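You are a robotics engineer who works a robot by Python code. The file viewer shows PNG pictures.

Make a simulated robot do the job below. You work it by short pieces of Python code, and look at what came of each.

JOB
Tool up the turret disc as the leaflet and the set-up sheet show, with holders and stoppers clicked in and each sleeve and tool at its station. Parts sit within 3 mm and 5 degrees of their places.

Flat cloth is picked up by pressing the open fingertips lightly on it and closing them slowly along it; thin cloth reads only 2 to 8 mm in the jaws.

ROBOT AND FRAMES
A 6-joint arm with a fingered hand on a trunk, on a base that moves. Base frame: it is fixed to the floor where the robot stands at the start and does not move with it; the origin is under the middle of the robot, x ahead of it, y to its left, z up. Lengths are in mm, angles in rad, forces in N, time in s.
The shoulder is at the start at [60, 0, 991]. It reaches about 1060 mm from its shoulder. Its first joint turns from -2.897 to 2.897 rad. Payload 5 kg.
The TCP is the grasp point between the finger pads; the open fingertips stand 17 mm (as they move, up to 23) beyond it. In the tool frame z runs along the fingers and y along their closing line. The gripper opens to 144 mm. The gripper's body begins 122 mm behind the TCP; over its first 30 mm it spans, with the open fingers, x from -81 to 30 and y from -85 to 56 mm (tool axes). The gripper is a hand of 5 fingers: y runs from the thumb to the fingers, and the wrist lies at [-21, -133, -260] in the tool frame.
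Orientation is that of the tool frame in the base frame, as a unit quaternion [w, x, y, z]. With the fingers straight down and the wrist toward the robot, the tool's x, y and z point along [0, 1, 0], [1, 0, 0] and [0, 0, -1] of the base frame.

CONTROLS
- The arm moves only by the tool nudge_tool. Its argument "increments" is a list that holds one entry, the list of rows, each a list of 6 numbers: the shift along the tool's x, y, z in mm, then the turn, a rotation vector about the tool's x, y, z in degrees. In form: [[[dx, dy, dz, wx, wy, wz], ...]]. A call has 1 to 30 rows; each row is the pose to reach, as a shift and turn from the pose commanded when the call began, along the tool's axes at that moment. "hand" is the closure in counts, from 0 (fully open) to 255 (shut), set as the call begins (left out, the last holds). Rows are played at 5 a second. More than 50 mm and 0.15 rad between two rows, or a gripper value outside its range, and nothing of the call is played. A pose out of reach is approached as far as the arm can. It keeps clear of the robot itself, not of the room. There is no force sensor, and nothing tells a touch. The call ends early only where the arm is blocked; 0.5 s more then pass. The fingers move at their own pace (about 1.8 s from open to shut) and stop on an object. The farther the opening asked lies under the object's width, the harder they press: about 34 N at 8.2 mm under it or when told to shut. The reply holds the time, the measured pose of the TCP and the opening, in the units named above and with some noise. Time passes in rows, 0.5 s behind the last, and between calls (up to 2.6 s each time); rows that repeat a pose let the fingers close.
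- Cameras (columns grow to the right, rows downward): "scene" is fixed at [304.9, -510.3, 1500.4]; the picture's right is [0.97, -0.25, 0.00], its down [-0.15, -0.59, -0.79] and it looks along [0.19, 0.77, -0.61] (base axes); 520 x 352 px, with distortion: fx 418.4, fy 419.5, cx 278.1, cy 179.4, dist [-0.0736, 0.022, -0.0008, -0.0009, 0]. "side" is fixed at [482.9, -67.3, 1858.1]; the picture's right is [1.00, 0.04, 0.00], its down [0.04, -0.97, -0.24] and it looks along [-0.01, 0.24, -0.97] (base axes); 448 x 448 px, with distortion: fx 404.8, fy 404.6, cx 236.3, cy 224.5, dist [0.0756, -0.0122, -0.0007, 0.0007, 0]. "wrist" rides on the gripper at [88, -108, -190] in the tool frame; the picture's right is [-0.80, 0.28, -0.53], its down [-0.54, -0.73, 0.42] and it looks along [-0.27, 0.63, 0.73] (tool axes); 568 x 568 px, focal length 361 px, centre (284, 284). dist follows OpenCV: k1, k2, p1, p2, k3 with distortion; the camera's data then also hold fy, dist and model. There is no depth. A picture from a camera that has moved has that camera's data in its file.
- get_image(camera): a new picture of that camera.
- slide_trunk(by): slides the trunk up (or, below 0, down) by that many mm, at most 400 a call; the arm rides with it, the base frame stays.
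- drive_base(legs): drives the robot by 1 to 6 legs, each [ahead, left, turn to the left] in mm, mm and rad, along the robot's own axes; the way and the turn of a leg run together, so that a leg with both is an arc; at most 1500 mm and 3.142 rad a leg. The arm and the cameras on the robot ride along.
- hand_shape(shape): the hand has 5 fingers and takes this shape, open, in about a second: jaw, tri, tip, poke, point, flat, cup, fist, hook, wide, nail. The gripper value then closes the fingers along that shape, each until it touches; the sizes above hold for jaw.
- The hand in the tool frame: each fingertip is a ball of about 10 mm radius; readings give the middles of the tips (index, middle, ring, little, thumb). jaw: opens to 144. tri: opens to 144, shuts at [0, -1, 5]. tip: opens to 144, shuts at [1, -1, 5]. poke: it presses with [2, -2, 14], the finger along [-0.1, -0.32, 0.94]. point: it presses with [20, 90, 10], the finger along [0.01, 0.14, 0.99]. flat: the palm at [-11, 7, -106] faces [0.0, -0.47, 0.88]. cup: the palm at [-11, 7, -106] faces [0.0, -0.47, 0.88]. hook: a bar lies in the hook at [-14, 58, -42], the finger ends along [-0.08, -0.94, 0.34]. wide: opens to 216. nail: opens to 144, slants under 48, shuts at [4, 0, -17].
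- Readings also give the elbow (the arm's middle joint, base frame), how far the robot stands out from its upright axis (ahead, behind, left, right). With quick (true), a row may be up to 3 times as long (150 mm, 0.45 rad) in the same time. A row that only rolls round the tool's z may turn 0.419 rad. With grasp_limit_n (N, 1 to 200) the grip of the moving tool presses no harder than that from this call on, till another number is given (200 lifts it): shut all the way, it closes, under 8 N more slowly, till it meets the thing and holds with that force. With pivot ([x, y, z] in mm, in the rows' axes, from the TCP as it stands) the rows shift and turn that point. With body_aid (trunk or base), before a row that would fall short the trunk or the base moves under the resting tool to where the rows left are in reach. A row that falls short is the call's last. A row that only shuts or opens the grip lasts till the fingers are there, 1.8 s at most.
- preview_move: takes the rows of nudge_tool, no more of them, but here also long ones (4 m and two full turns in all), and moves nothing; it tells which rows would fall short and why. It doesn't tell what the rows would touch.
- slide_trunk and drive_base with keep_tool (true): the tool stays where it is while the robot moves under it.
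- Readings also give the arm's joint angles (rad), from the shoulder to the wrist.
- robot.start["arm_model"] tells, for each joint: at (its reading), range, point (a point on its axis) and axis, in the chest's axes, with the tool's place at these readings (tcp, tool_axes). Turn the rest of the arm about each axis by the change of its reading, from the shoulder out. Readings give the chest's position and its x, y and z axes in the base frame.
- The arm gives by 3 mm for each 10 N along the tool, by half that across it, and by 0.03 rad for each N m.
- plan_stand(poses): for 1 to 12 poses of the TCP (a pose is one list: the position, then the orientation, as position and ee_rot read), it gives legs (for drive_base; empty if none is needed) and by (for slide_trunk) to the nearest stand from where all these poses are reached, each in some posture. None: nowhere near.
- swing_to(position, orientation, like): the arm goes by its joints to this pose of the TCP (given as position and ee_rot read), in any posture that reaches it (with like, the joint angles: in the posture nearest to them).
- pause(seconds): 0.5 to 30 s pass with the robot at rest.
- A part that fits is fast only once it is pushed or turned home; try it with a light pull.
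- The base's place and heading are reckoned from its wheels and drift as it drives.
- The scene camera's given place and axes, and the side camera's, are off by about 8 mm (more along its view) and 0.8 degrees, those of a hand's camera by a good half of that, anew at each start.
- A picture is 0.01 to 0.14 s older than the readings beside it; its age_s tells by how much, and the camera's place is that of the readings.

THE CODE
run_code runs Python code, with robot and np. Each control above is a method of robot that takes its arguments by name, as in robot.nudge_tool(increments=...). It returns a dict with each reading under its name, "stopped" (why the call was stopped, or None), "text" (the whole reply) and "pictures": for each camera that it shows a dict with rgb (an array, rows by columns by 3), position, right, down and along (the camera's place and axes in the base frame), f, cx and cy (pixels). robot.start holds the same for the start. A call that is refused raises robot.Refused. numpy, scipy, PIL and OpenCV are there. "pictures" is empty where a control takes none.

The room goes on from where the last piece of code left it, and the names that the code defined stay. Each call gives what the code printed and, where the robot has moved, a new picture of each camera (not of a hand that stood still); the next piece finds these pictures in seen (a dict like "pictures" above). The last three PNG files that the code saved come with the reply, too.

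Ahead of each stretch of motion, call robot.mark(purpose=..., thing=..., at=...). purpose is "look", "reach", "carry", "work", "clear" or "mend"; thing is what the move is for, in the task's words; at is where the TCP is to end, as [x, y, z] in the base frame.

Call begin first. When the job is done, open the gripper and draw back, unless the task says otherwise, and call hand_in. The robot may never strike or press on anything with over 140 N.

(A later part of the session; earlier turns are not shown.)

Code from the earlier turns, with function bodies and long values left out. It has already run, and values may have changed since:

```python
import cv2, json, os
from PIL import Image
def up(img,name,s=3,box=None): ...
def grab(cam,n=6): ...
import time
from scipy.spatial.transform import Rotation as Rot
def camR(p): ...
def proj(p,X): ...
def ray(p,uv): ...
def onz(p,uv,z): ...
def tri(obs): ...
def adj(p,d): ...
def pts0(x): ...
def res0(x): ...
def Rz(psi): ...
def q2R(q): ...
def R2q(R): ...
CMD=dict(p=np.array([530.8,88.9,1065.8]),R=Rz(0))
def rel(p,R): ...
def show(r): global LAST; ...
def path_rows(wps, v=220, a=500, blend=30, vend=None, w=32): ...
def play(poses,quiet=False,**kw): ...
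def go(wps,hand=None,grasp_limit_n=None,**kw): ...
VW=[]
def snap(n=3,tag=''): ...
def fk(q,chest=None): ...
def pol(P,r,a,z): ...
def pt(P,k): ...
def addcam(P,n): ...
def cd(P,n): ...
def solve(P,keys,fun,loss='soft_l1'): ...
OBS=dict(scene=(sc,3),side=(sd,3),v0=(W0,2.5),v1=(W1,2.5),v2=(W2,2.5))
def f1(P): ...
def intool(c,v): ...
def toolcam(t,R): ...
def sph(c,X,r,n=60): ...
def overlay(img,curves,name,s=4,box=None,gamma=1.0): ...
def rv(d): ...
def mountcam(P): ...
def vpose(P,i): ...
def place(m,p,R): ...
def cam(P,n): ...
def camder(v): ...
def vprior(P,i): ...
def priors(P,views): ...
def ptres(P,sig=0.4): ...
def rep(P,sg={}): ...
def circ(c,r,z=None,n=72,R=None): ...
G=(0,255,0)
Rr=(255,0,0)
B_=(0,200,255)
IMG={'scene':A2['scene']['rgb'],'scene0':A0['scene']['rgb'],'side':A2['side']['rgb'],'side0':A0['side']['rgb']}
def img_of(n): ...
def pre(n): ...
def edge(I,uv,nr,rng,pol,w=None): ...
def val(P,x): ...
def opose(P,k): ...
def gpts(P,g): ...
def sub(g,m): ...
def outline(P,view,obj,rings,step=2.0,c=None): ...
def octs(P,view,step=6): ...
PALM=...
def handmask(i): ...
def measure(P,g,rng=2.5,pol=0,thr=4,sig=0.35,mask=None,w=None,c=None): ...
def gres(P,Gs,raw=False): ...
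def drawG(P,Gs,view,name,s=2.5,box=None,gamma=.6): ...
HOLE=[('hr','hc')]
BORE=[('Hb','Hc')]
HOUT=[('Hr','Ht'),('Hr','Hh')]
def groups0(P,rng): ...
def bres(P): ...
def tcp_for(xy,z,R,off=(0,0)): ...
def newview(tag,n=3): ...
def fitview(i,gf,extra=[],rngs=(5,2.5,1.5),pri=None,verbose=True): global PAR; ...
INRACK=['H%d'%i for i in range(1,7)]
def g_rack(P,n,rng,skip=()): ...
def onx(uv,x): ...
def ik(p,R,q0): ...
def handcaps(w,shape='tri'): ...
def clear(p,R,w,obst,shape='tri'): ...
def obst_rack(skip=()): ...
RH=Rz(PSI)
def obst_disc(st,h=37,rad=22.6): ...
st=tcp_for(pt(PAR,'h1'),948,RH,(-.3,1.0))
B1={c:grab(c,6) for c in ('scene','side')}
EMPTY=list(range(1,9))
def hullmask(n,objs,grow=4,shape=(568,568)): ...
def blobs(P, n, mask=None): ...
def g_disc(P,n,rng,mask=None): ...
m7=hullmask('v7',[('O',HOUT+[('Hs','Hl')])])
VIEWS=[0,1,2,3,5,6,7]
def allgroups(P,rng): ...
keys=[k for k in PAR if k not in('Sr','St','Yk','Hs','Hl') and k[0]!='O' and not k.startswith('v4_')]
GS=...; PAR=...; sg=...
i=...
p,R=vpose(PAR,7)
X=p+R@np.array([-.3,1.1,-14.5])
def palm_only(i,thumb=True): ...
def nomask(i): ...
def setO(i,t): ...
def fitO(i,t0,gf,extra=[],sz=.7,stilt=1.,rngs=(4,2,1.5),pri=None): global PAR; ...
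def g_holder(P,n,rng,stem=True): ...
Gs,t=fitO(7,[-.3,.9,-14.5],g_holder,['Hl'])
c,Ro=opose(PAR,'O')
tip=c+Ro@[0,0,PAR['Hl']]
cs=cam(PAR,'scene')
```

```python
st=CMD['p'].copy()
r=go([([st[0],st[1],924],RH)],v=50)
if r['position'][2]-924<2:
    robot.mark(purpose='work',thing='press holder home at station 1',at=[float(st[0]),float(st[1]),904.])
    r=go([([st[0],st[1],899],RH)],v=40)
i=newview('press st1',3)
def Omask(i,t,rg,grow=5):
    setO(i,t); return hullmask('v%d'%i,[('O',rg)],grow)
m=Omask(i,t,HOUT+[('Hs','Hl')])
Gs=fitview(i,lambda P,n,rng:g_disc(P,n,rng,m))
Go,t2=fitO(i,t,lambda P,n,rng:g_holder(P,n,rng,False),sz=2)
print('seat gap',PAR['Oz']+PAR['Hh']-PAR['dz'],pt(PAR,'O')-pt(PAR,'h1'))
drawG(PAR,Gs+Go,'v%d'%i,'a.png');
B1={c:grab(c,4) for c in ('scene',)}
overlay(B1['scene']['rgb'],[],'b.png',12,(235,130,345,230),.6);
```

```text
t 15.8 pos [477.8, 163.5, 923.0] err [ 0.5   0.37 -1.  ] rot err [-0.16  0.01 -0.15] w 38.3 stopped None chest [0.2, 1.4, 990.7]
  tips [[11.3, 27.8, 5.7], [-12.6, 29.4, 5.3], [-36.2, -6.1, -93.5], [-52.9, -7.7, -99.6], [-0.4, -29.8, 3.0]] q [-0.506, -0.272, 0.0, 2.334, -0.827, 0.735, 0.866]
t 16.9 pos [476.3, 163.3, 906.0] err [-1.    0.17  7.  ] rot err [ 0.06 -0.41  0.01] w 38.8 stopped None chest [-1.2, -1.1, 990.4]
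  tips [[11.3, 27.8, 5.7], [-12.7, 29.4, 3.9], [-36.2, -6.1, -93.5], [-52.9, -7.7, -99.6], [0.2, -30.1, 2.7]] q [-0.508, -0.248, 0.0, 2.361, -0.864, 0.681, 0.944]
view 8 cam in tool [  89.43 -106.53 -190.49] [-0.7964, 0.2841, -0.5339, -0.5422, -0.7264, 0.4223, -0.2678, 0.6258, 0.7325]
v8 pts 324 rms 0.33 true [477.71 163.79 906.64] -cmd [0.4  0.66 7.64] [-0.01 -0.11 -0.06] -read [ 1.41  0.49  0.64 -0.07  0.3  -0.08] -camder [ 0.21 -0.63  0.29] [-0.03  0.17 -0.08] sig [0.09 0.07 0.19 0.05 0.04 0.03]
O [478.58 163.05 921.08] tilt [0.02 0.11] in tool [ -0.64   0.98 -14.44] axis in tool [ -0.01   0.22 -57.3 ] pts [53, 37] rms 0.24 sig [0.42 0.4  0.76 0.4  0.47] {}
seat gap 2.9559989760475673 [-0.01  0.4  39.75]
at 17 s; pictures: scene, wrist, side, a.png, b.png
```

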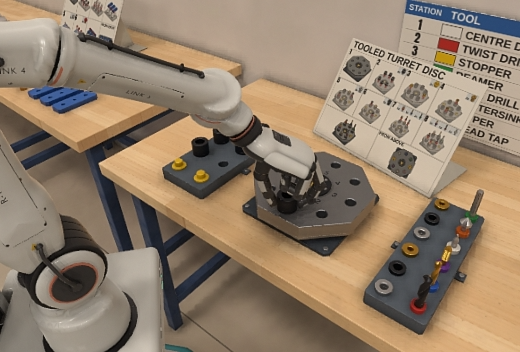

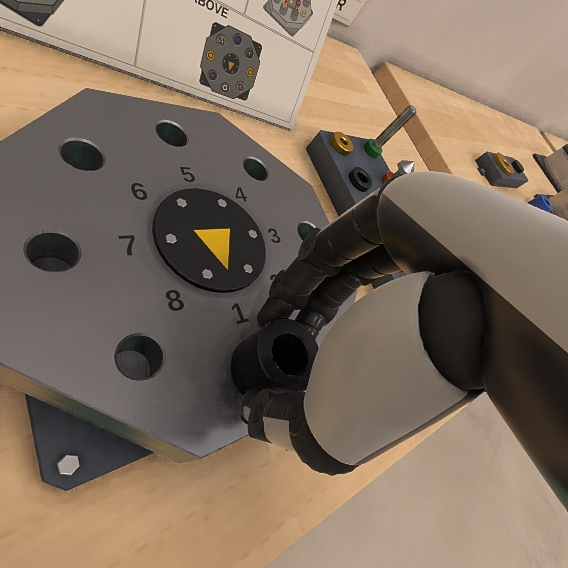

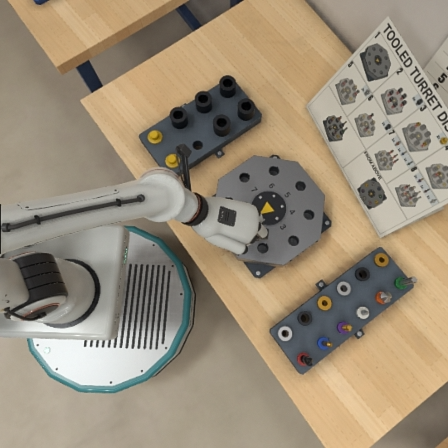

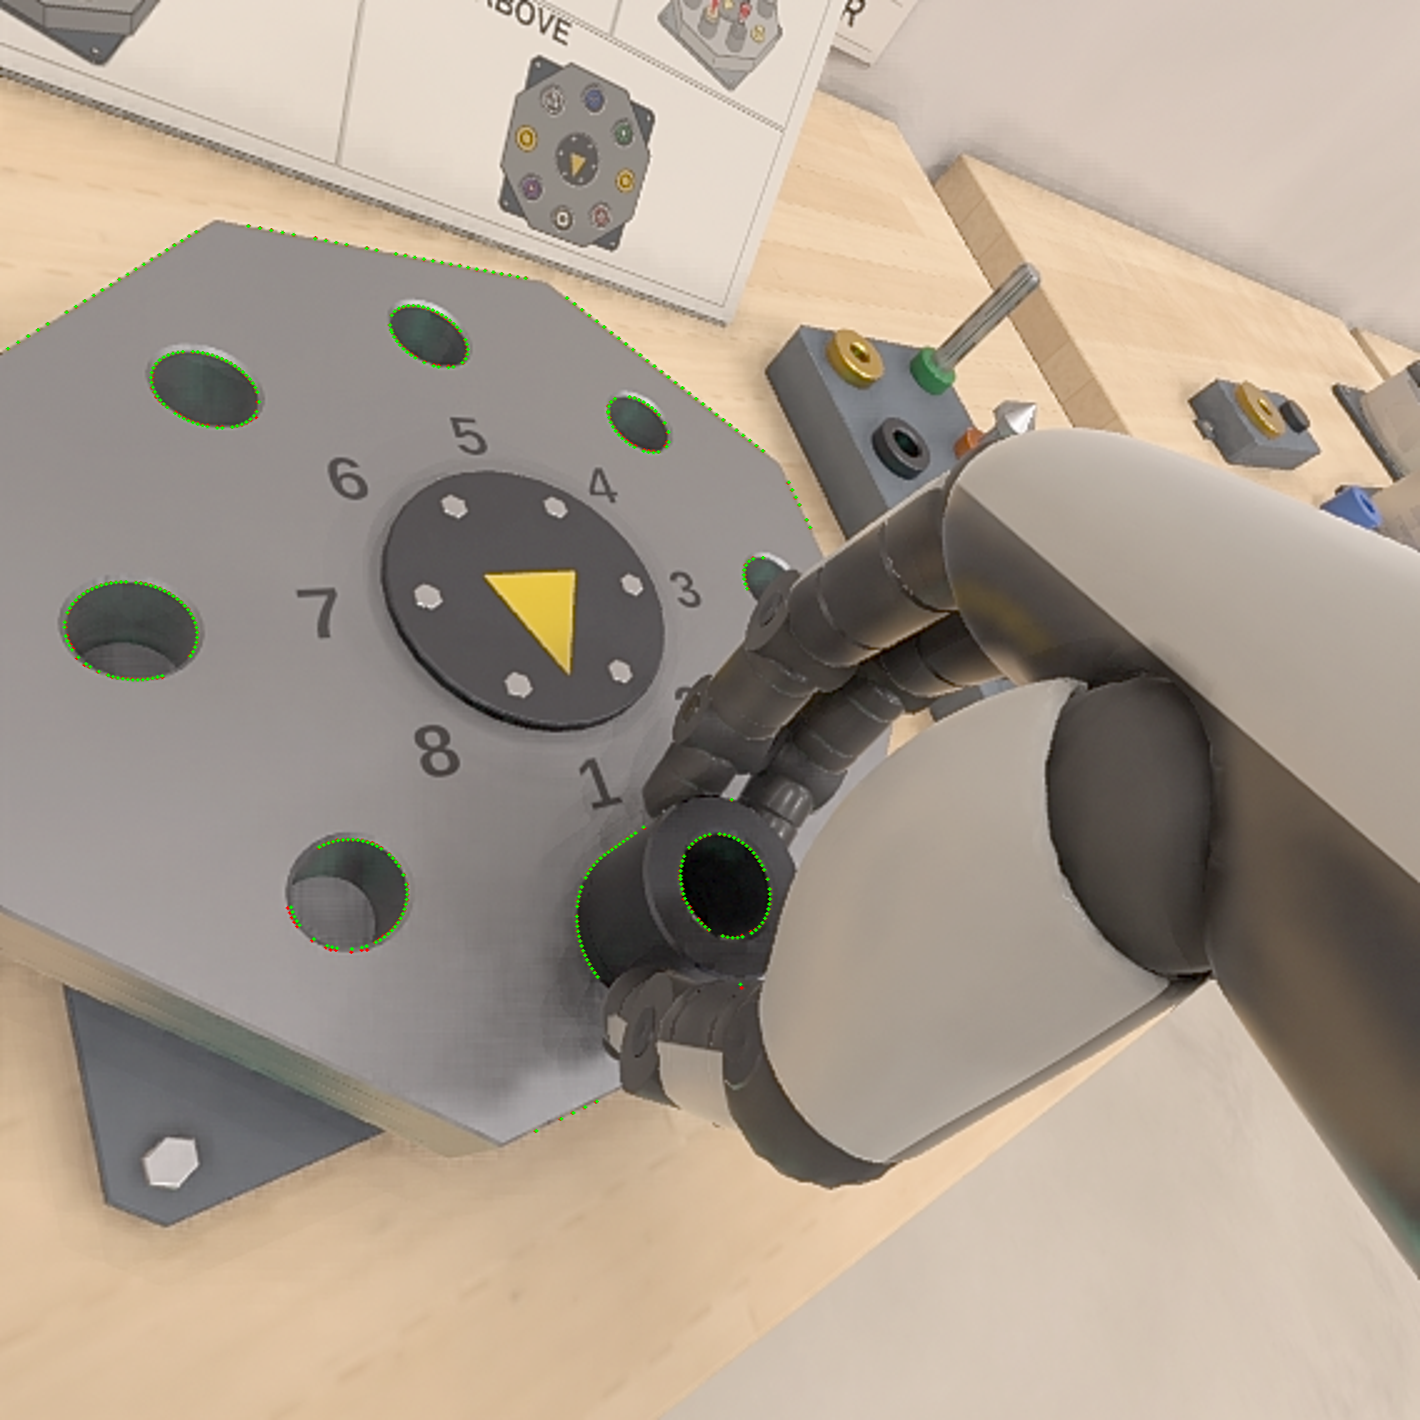

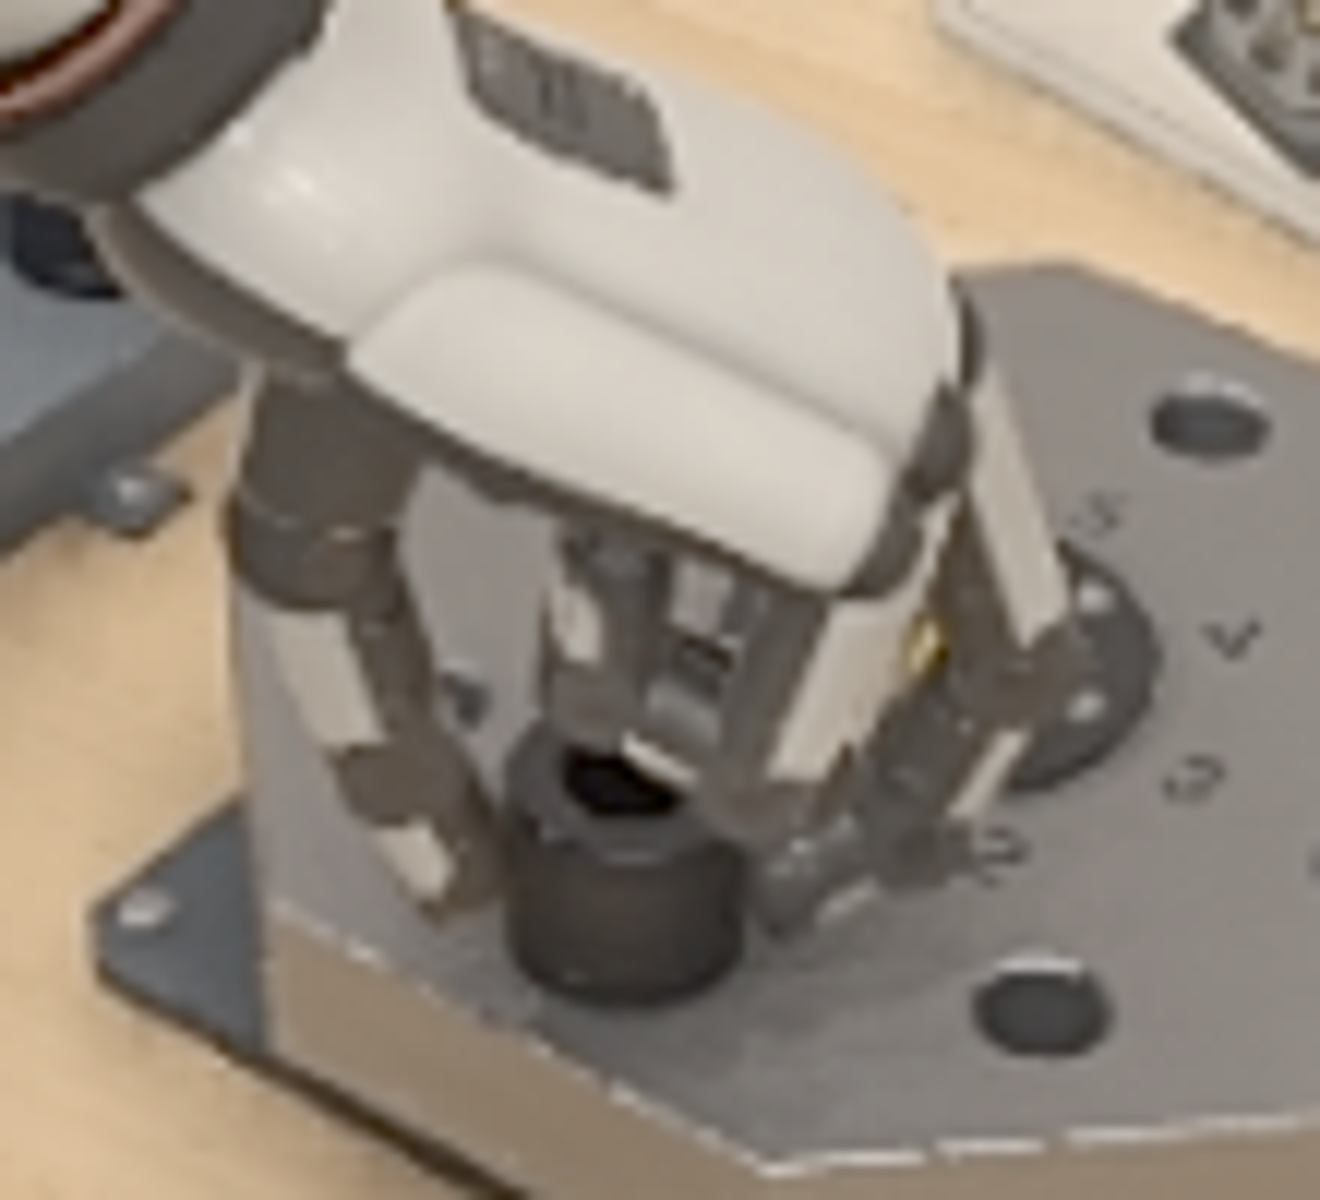

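```python
r=go([([st[0],st[1],893],RH)],v=20)
i=newview('press st1 b',3)
m=Omask(i,t,HOUT+[('Hs','Hl')])
Gs=fitview(i,lambda P,n,rng:g_disc(P,n,rng,m))
Go,t2=fitO(i,t,lambda P,n,rng:g_holder(P,n,rng,False),sz=2)
print('seat gap',PAR['Oz']+PAR['Hh']-PAR['dz'],pt(PAR,'O')-pt(PAR,'h1'))
a=np.hstack([overlay(VW[k]['rgb'],[],None,6,(210,300,330,430),.45) for k in (i-1,i)]); Image.fromarray(a).save('a.png')
B2={c:grab(c,4) for c in ('scene',)}
a=np.hstack([overlay(b['scene']['rgb'],[],None,16,(265,178,310,222),.6) for b in (B1,B2)]); Image.fromarray(a).save('b.png')
```

```text
t 17.7 pos [477.0, 163.0, 905.9] err [-0.3  -0.13 12.9 ] rot err [ 0.13 -0.49 -0.15] w 39.4 stopped None chest [-1.1, 0.4, 990.8]
  tips [[12.1, 27.1, 4.9], [-12.6, 28.0, 4.4], [-36.2, -6.1, -93.5], [-52.9, -7.7, -99.6], [0.2, -30.1, 2.7]] q [-0.506, -0.246, 0.0, 2.361, -0.866, 0.677, 0.951]
view 9 cam in tool [  88.78 -105.86 -188.89] [-0.7959, 0.2833, -0.5351, -0.5422, -0.7267, 0.4219, -0.2693, 0.6259, 0.7319]
v9 pts 323 rms 0.34 true [478.02 163.78 905.98] -cmd [ 0.71  0.65 12.98] [ 0.06 -0.19 -0.12] -read [ 1.02  0.78  0.08 -0.08  0.31  0.03] -camder [-0.74  0.72  1.16] [0.04 0.19 0.07] sig [0.09 0.07 0.19 0.05 0.04 0.03]
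O [478.77 162.94 920.88] tilt [0.11 0.01] in tool [ -0.73   0.89 -14.9 ] axis in tool [ -0.03   0.2  -57.3 ] pts [52, 33] rms 0.16 sig [0.42 0.41 0.76 0.41 0.49] {}
seat gap 2.75436214398826 [ 0.18  0.29 39.55]
at 18 s; pictures: scene, wrist, side, a.png, b.png
```

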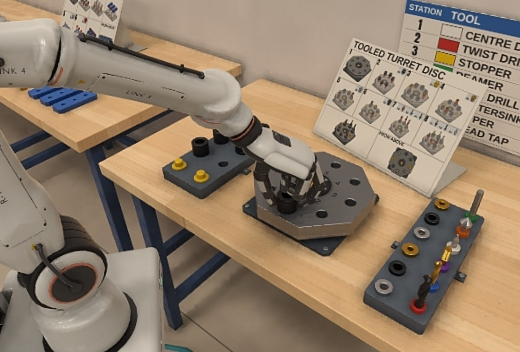

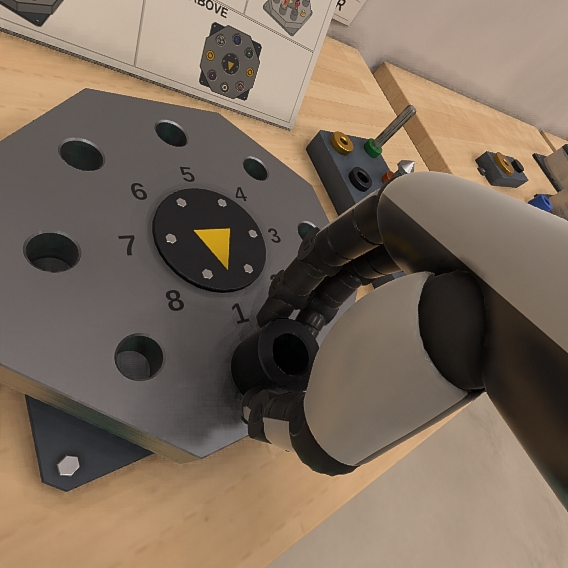

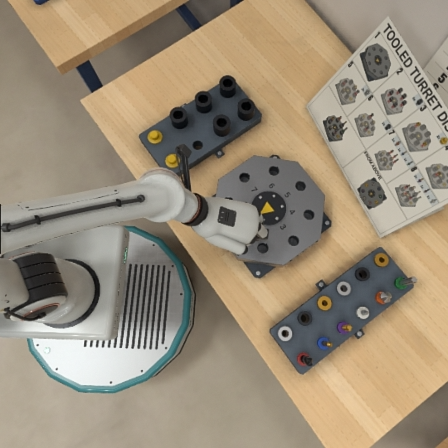

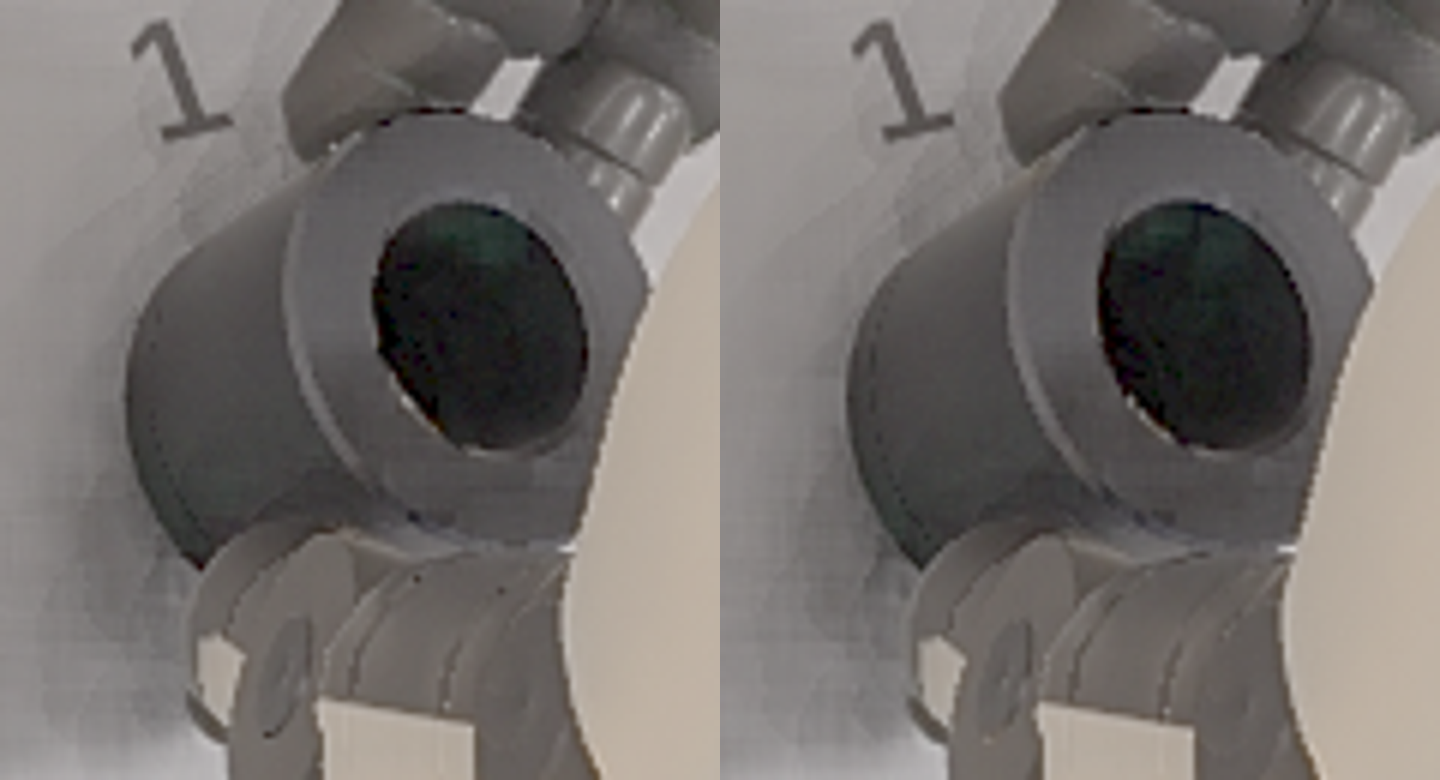

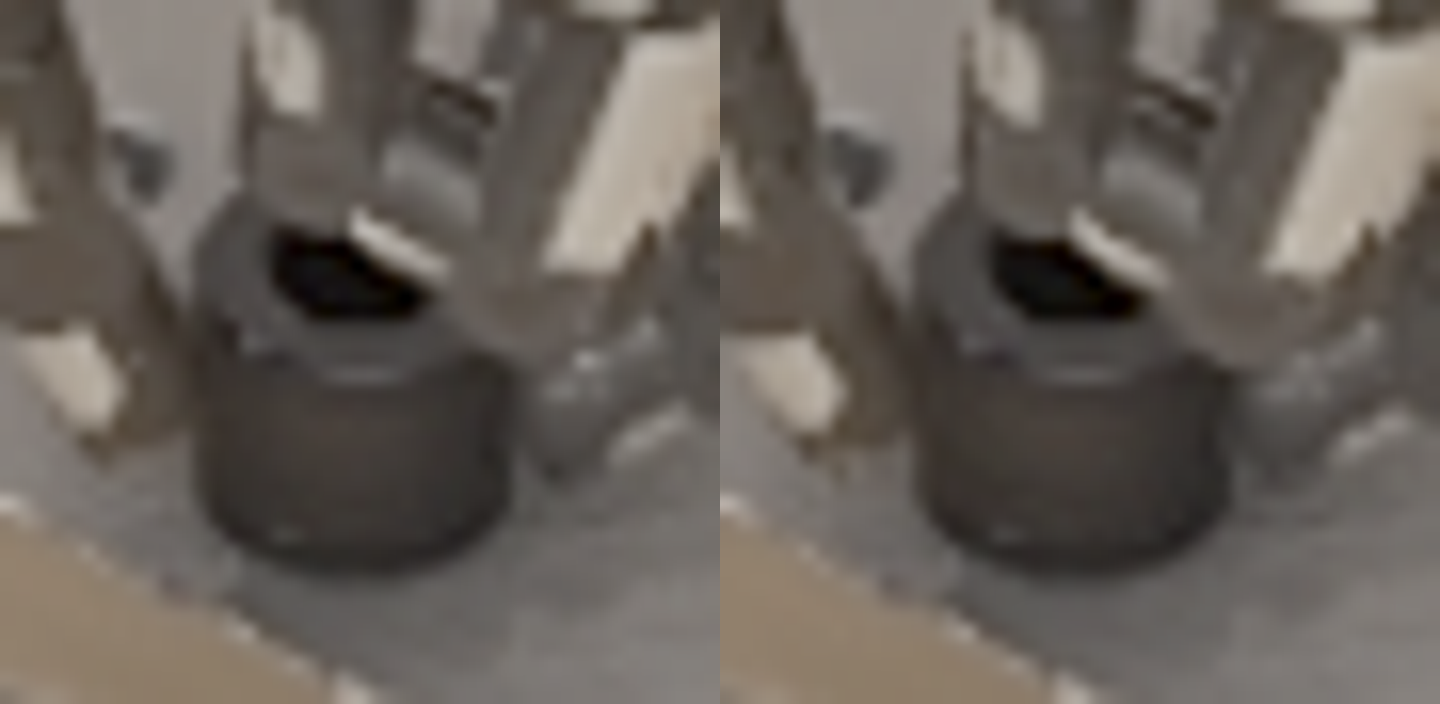

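```python
r=go([([st[0],st[1],910.5],RH)],v=50)
i=newview('pull st1',3)
m=Omask(i,t,HOUT+[('Hs','Hl')])
Gs=fitview(i,lambda P,n,rng:g_disc(P,n,rng,m))
Go,t2=fitO(i,t,lambda P,n,rng:g_holder(P,n,rng,False),sz=2)
print('seat gap',PAR['Oz']+PAR['Hh']-PAR['dz'],pt(PAR,'O')-pt(PAR,'h1'))
c=cam(PAR,'v7')
overlay(VW[7]['rgb'],[(proj(c,circ(pt(PAR,'h8'),12.8,PAR['dz']-d)),col) for d,col in ((1,G),(28,Rr),(32,B_))]+[(proj(c,circ(pt(PAR,'h8'),14.2)),G)],'a.png',16,(92,342,156,408),.7);
```

```text
t 18.8 pos [475.7, 163.4, 907.0] err [-1.6   0.27 -3.5 ] rot err [-0.16  0.01 -0.07] w 38.1 stopped None chest [1.5, -0.0, 990.9]
  tips [[12.5, 27.8, 4.8], [-12.1, 28.5, 5.0], [-36.2, -6.1, -93.5], [-52.9, -7.7, -99.6], [0.7, -30.2, 3.8]] q [-0.508, -0.255, 0.0, 2.358, -0.857, 0.696, 0.927]
view 10 cam in tool [  88.8  -106.19 -189.47] [-0.7958, 0.2821, -0.5358, -0.5424, -0.7254, 0.4237, -0.2691, 0.6278, 0.7303]
v10 pts 309 rms 0.34 true [477.32 163.61 907.98] -cmd [ 0.02  0.48 -2.52] [-0.25  0.18 -0.02] -read [ 1.62  0.21  0.98 -0.09  0.17  0.05] -camder [-0.31  0.13  1.22] [0.05 0.2  0.07] sig [0.1  0.07 0.2  0.05 0.04 0.03]
O [478.16 163.16 921.57] tilt [ 0.11 -0.31] in tool [ -0.42   0.85 -13.59] axis in tool [ -0.41  -0.45 -57.3 ] pts [46, 41] rms 0.28 sig [0.47 0.41 0.81 0.41 0.5 ] {}
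seat gap 3.447707809605504 [-0.43  0.51 40.24]
at 19 s; pictures: scene, wrist, side, a.png
```

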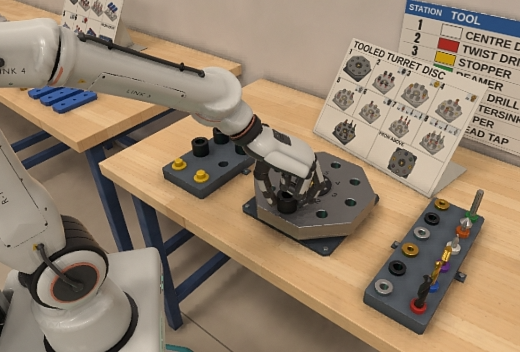

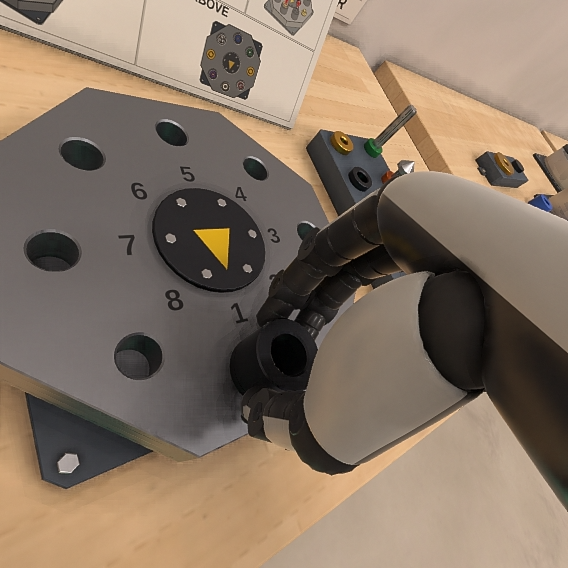

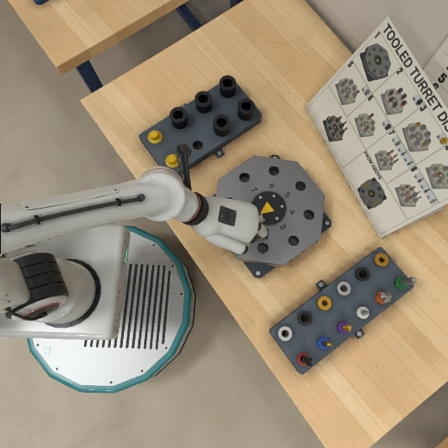

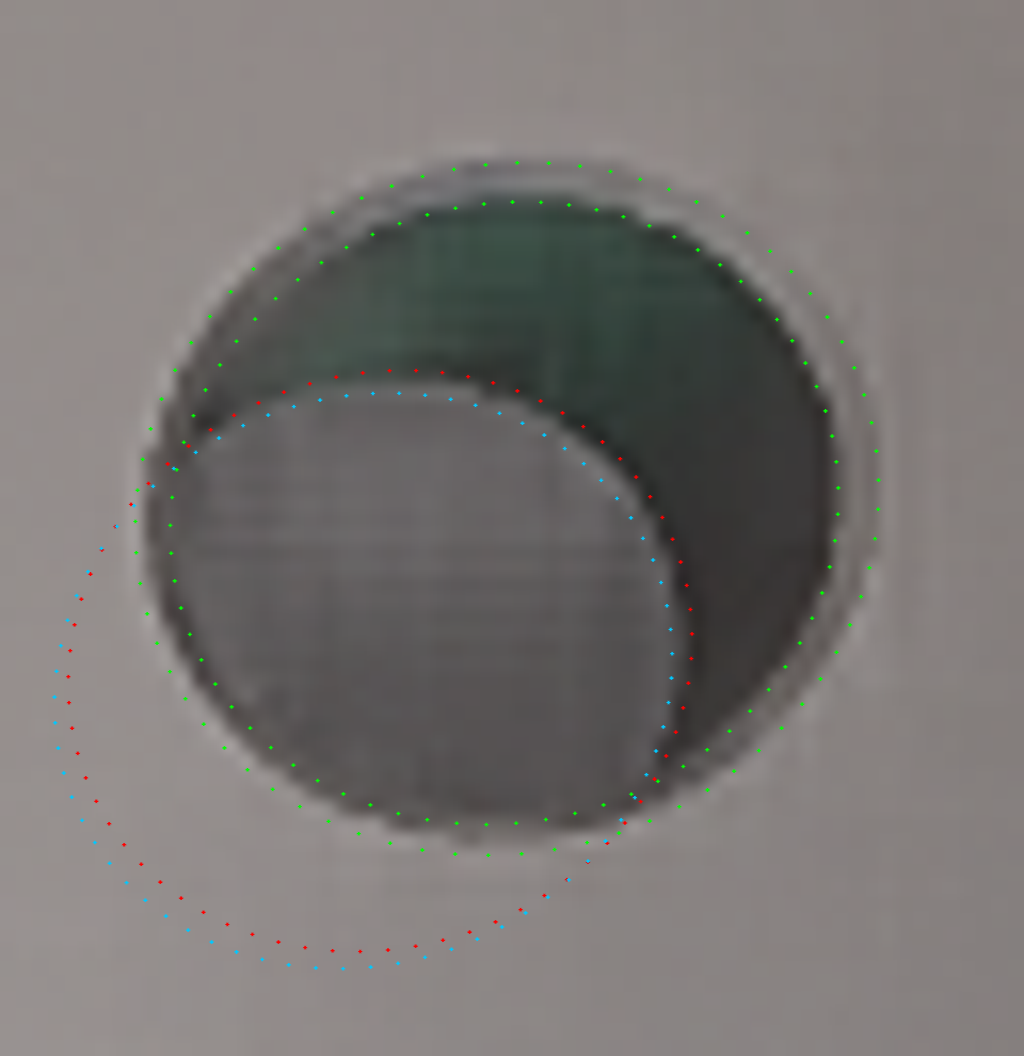

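```python
_gpts=gpts
def rectc(P,k):
    a=np.radians(P[k+'a']); u=np.array([np.cos(a),np.sin(a),0]); v=np.array([-u[1],u[0],0]); c=pt(P,k)
    return np.array([c+su*P[k+'l']*u+sv*P[k+'w']*v for su,sv in ((-1,-1),(1,-1),(1,1),(-1,1))])
def gpts(P,g):
    if g['kind']=='rect':
        A=rectc(P,g['obj']); i=g['a'].astype(int); return A[i]*(1-g['t'][:,None])+A[(i+1)%4]*g['t'][:,None]
    return _gpts(P,g)
def rects(P,view,k,step=5):
    c=cam(P,view); A=rectc(P,k); ce=A.mean(0); a=[];t=[];N=[]
    for i in range(4):
        m=(A[i]+A[(i+1)%4])/2; o=(m-ce)/np.linalg.norm(m-ce)
        if o@(c['position']-m)>-10: continue
        L=np.linalg.norm(A[i]-A[(i+1)%4])
        for tt in np.arange(12,L-12,step)/L:
            X=A[i]*(1-tt)+A[(i+1)%4]*tt
            if (X-c['position'])@c['along']<60: continue
            U=proj(c,[X,X+(A[(i+1)%4]-A[i])/L,X+o]); d=U[1]-U[0]; nn=np.array([d[1],-d[0]])/np.linalg.norm(d)
            if nn@(U[2]-U[0])<0: nn=-nn
            a.append(i);t.append(tt);N.append(nn)
    return dict(kind='rect',view=view,obj=k,a=np.array(a),t=np.array(t),nr=np.array(N).reshape(-1,2))
cen=np.mean([pt(PAR,k) for k in ('H1','H2','H3','H4','H5','H6','Y1','Y2')],0)
c2=cam(PAR,'v2'); u=np.array([np.cos(np.radians(38.5)),np.sin(np.radians(38.5))]); v_=np.array([-u[1],u[0]])
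for q in ((300,1080),(80,1303),(380,425),(50,515)):
    X=onz(c2,np.array(q)/2.5,852)[0]; print(q,(X-cen)[:2]@u,(X-cen)[:2]@v_)
PAR.update(RAx=cen[0],RAy=cen[1],RAz=852.,RAa=38.5,RAl=152.,RAw=73.)
for rng in (8,3,1.5):
    Gr=[measure(PAR,rects(PAR,n,'RA'),rng if n[0]=='v' else min(rng,2.5),1,thr=14,sig=.4) for n in ('v2','v3','v5','scene0','side0')]; Gr=[g for g in Gr if g]
    PAR,s,sg=solve(PAR,['RAx','RAy','RAz','RAa','RAl','RAw'],lambda P:gres(P,Gr),loss='cauchy')
print({k:(round(float(PAR[k]),2),round(float(sg[k]),2)) for k in sg},'holder over rack',PAR['zH']-PAR['RAz'])
print([(g['view'],len(e),round(float(np.median(e)),2),round(float(np.median(abs(e))),2)) for g,e in zip(Gr,gres(PAR,Gr,True))])
drawG(PAR,Gr,'v3','a.png',2)
IMG['scene1']=grab('scene',8)['rgb']
PAR.update(Ox=pt(PAR,'h1')[0],Oy=pt(PAR,'h1')[1],Oz=PAR['dz']+39.6,Otx=0,Oty=0)
cs=cam(PAR,'scene')
a=overlay(IMG['scene1'],[(proj(cs,gpts(PAR,outline(PAR,'scene','O',rg,1))),G) for rg in (HOUT,BORE)],None,20,(270,182,305,220),.5)
u0=proj(cs,pt(PAR,'H6'))[0].astype(int)
b=overlay(IMG['scene0'],[(proj(cs,gpts(PAR,outline(PAR,'scene','H6',rg,1))),G) for rg in (HOUT,BORE)],None,20,(u0[0]-17,u0[1]-12,u0[0]+18,u0[1]+26),.5)
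Image.fromarray(np.hstack([a,b])).save('b.png')
```

```text
(300, 1080) -92.83338779121284 -74.24438299317987
(80, 1303) -154.3360799848948 -48.78834802684217
(380, 425) 153.6673202525754 10.05316840620429
(50, 515) 40.324646810071414 74.70535255147942
{'RAx': (371.49, 0.07), 'RAy': (460.87, 0.05), 'RAz': (851.57, 0.15), 'RAa': (38.59, 0.02), 'RAl': (154.26, 0.13), 'RAw': (74.74, 0.05)} holder over rack 38.71867912401933
[('v2', 73, 0.0, 0.08), ('v3', 69, 0.01, 0.05), ('v5', 26, -0.01, 0.07), ('scene0', 43, 0.04, 0.1), ('side0', 53, 0.03, 0.06)]
at 19 s; pictures: a.png, b.png
```

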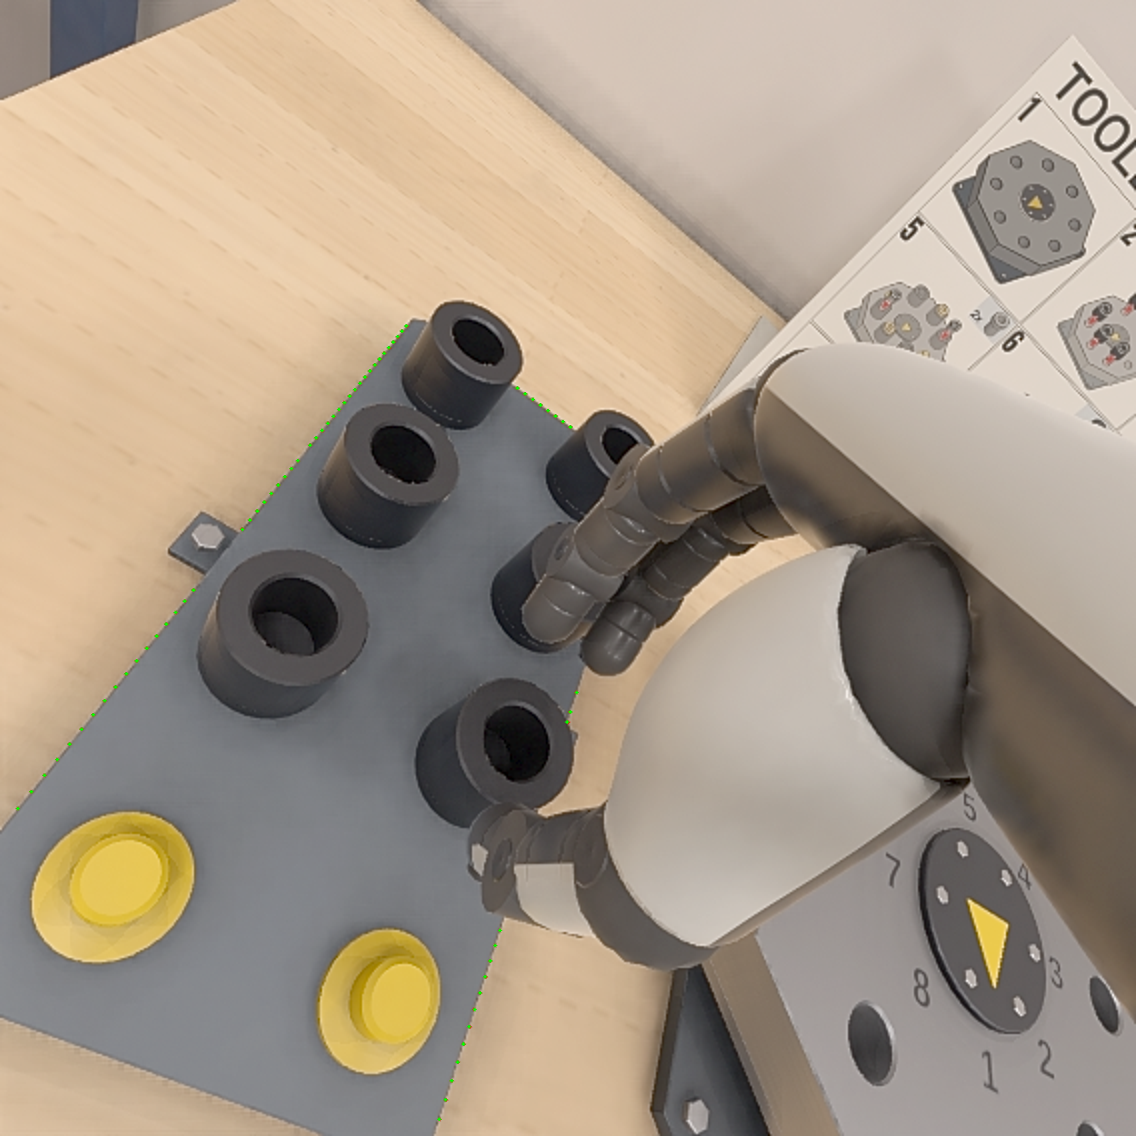

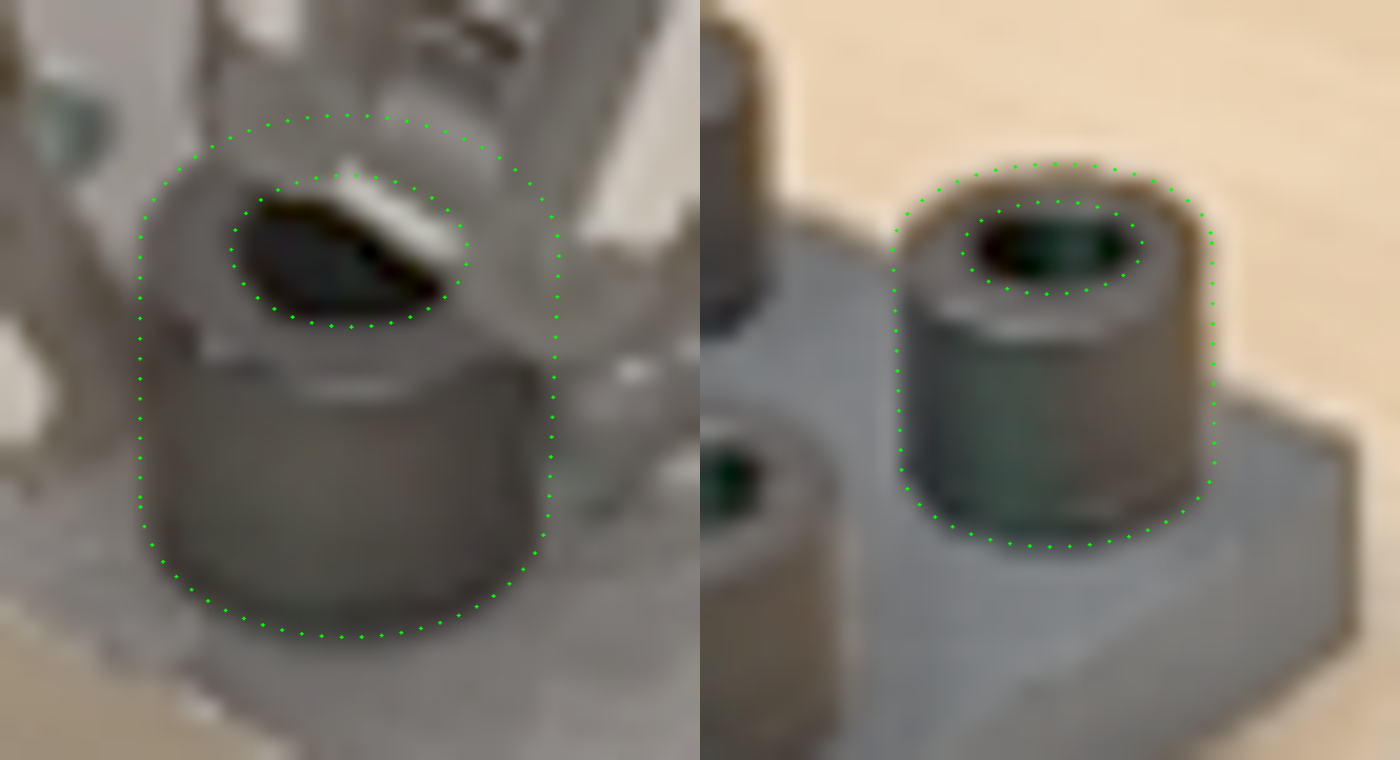

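```python
r=go([([st[0],st[1],913.5],RH)],v=30)
i=newview('pull st1 b',3)
m=Omask(i,t,HOUT+[('Hs','Hl')])
Gs=fitview(i,lambda P,n,rng:g_disc(P,n,rng,m))
Go,t2=fitO(i,t,lambda P,n,rng:g_holder(P,n,rng,False),sz=2)
print('over disc',pt(PAR,'O')-pt(PAR,'h1'))
```

```text
t 19.4 pos [475.7, 163.1, 907.5] err [-1.6  -0.03 -6.  ] rot err [-0.16  0.01 -0.07] w 37.8 stopped None chest [1.6, 0.1, 991.1]
  tips [[12.5, 27.8, 4.8], [-12.1, 28.5, 5.0], [-36.2, -6.1, -93.5], [-52.9, -7.7, -99.6], [0.7, -30.2, 3.8]] q [-0.508, -0.257, 0.0, 2.358, -0.855, 0.696, 0.923]
view 11 cam in tool [  88.81 -106.09 -189.47] [-0.7956, 0.2824, -0.536, -0.5426, -0.7256, 0.4232, -0.2694, 0.6275, 0.7305]
v11 pts 321 rms 0.34 true [477.27 163.39 908.42] -cmd [-0.04  0.26 -5.08] [-0.25  0.21 -0.06] -read [ 1.57  0.29  0.92 -0.09  0.2   0.02] -camder [-0.37  0.28  1.18] [0.07 0.2  0.04] sig [0.09 0.07 0.2  0.05 0.04 0.03]
O [477.91 163.35 921.78] tilt [-0.06 -0.48] in tool [ -0.03   0.6  -13.36] axis in tool [ -0.27  -0.66 -57.3 ] pts [50, 41] rms 0.25 sig [0.47 0.41 0.8  0.39 0.49] {}
over disc [-0.68  0.71 40.44]
at 19 s; pictures: scene, wrist, side
```

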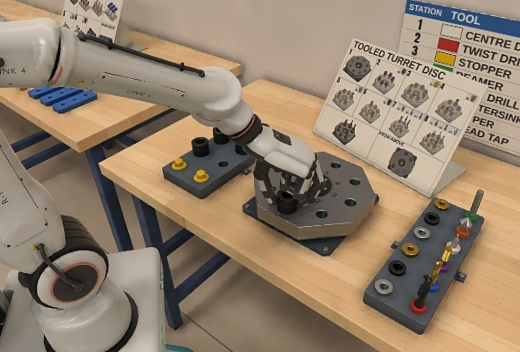

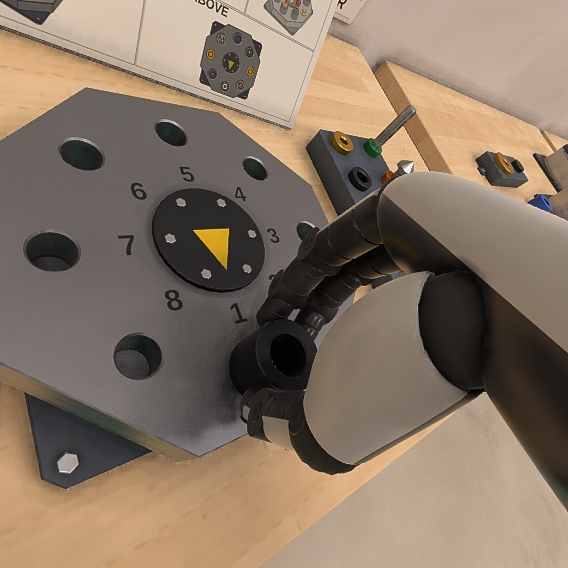

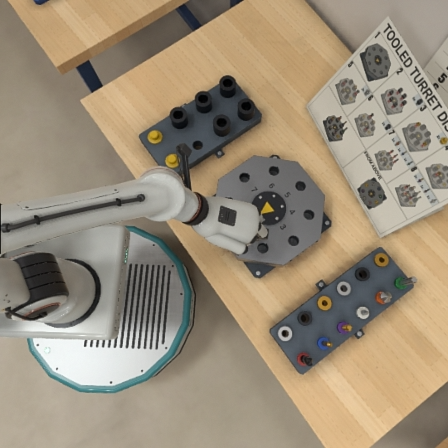

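```python
PAR['zK']=PAR['dz']+39.3
DONE=[]
def installed(j):
    EMPTY.remove(j); DONE.append(j); PAR['K%dx'%j],PAR['K%dy'%j]=pt(PAR,'h%d'%j)[:2]
INRACK.remove('H4'); installed(1)
EXTRA=[]   # further upright things (key, rings) that hide others
def uprights(): return [(k,HOUT) for k in INRACK]+[('K%d'%j,HOUT) for j in DONE]+EXTRA
def g_all(P,n,rng,mask=None,skip=()):
    c=cam(P,n); U=sorted(uprights(),key=lambda u:np.linalg.norm(pt(P,u[0])-c['position'])); m=np.zeros((568,568),np.uint8) if mask is None else mask.copy(); Gs=[]
    for k,rg in U:
        if (pt(P,k)-c['position'])@c['along']<70: continue
        if k not in skip and rg is HOUT:
            Gs.append(measure(P,outline(P,n,k,HOUT),rng,1,thr=3,sig=.8,mask=m))
            if k[0]=='H' or int(k[1:]) not in SLEEVED: Gs.append(measure(P,outline(P,n,k,BORE),rng,1,thr=3,sig=.7,mask=m))
        m=m|hullmask(n,[(k,rg)],3)
    Gs+=g_disc(P,n,rng,m)
    dm=np.zeros((568,568),np.uint8); A=np.array([pt(P,'o%d'%j) for j in range(1,9)]); A=np.r_[A,A-[0,0,55]]
    if ((A-c['position'])@c['along']).min()>20: cv2.fillConvexPoly(dm,cv2.convexHull(np.clip(proj(c,A),-5000,5000).astype(np.int32)),1)
    for k in RECTS: Gs.append(measure(P,rects(P,n,k),rng,1,thr=14,sig=.5,mask=m|cv2.dilate(dm,np.ones((9,9),np.uint8))))
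    if 'hubr' in P: Gs.append(measure(P,outline(P,n,'D',HUB),rng,1,thr=6,sig=.5,mask=m))
    return Gs
SLEEVED=[]; RECTS=['RA']
HUB=[('hubr','hubz'),('hubr',0.)]
PAR.update(hubr=45.,hubz=4.)
for rng in (5,2,1.5):
    Gh=[measure(PAR,outline(PAR,n,'D',HUB),rng,1,thr=6,sig=.5) for n in ('v0','v1','v3','v7','v8')]; PAR,s,sg=solve(PAR,['hubr','hubz'],lambda P:gres(P,Gh))
print('hub',PAR['hubr'],PAR['hubz'],[(round(float(e.mean()),2),round(float(e.std()),2)) for e in gres(PAR,Gh,True)])
def cmdpri(i):
    v=VW[i]
    def f(P):
        p,R=vpose(P,i); return np.r_[(p-v['cmd']['p']-[.2,.3,-1])/np.array([.7,.7,1.]),np.degrees(Rot.from_matrix(R@v['cmd']['R'].T).as_rotvec())/.22]
    return f
def pathclear(ps,w,obst,shape='tri'): return min(clear(p,R,w,obst,shape) for p,R in ps)
def allobst(skip=()):
    o=obst_rack(skip); o.update({k:v for k,v in obst_disc(DONE,39.5).items() if k not in skip}); return o
def release(hand,up_,thing,z0=None):
    p=CMD['p'].copy(); e=p+[0,0,up_]
    robot.mark(purpose='clear',thing=thing,at=[float(x) for x in e])
    return play([(p,CMD['R'])]+path_rows([(e,CMD['R'])],v=160),hand=hand)
def reach_holder(k,psi=-6.5,zt=955):
    R=Rz(psi); tg=tcp_for(pt(PAR,k),877.5,R,(-.2,.8))-[.4,.1,0]
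    ps=path_rows([([tg[0],tg[1],zt],R),(tg+[0,0,35],R,150),(tg,R,100)],blend=35)
    cl=pathclear(ps,57,allobst((k,))); print('clearance',cl); assert cl[0]>4
    robot.mark(purpose='reach',thing='holder',at=[float(x) for x in tg]); r=play(ps)
    i=newview('around '+k,2); Gs=fitview(i,g_all); p,Rv=vpose(PAR,i); t=Rv.T@(pt(PAR,k)-p); print('holder in tool',t)
    return i,t
r=release(154,36,'holder at station 1')
i,t=reach_holder('H5'); drawG(PAR,VW[i]['G'],'v%d'%i,'a.png',2);
```

```text
hub 43.26552199915612 5.72265120397604 [(-0.17, 0.33), (-0.02, 0.34), (0.29, 0.44), (0.03, 0.41), (0.13, 0.49)]
t 21.5 pos [478.2, 163.3, 948.5] err [ 0.9   0.17 -1.  ] rot err [-0.09 -0.08 -0.07] w 58.2 stopped None chest [-0.1, 0.8, 992.3]
  tips [[11.4, 37.6, 4.6], [-12.3, 38.1, 5.2], [-35.3, -9.9, -77.9], [-51.7, -11.3, -87.8], [-0.2, -39.6, 3.7]] q [-0.508, -0.302, 0.0, 2.292, -0.798, 0.803, 0.784]
clearance (10.1, 'H6')
t 24.1 pos [427.5, 453.0, 875.2] err [ 0.47  0.16 -2.3 ] rot err [-0.09 -0.08 -0.07] w 58.2 stopped None chest [-0.5, 0.5, 990.9]
  tips [[11.4, 37.6, 4.6], [-12.3, 38.1, 5.2], [-35.3, -9.9, -77.9], [-51.7, -11.3, -87.8], [-0.2, -39.6, 3.7]] q [-1.091, 0.274, 0.0, 1.854, -1.077, 1.08, 1.374]
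view 12 cam in tool [  88.83 -107.22 -190.58] [-0.7957, 0.283, -0.5355, -0.5429, -0.7253, 0.4234, -0.2686, 0.6276, 0.7307]
v12 pts 775 rms 0.33 true [427.98 452.68 876.23] -cmd [ 0.95 -0.15 -1.27] [-0.13 -0.17  0.02] -read [ 0.48 -0.32  1.03 -0.04 -0.09  0.09] -camder [-0.41 -0.66  0.23] [ 0.09 -0.09  0.07] sig [0.04 0.03 0.06 0.03 0.05 0.02]
holder in tool [ -0.04   0.27 -14.06]
at 24 s; pictures: scene, wrist, side, a.png
```

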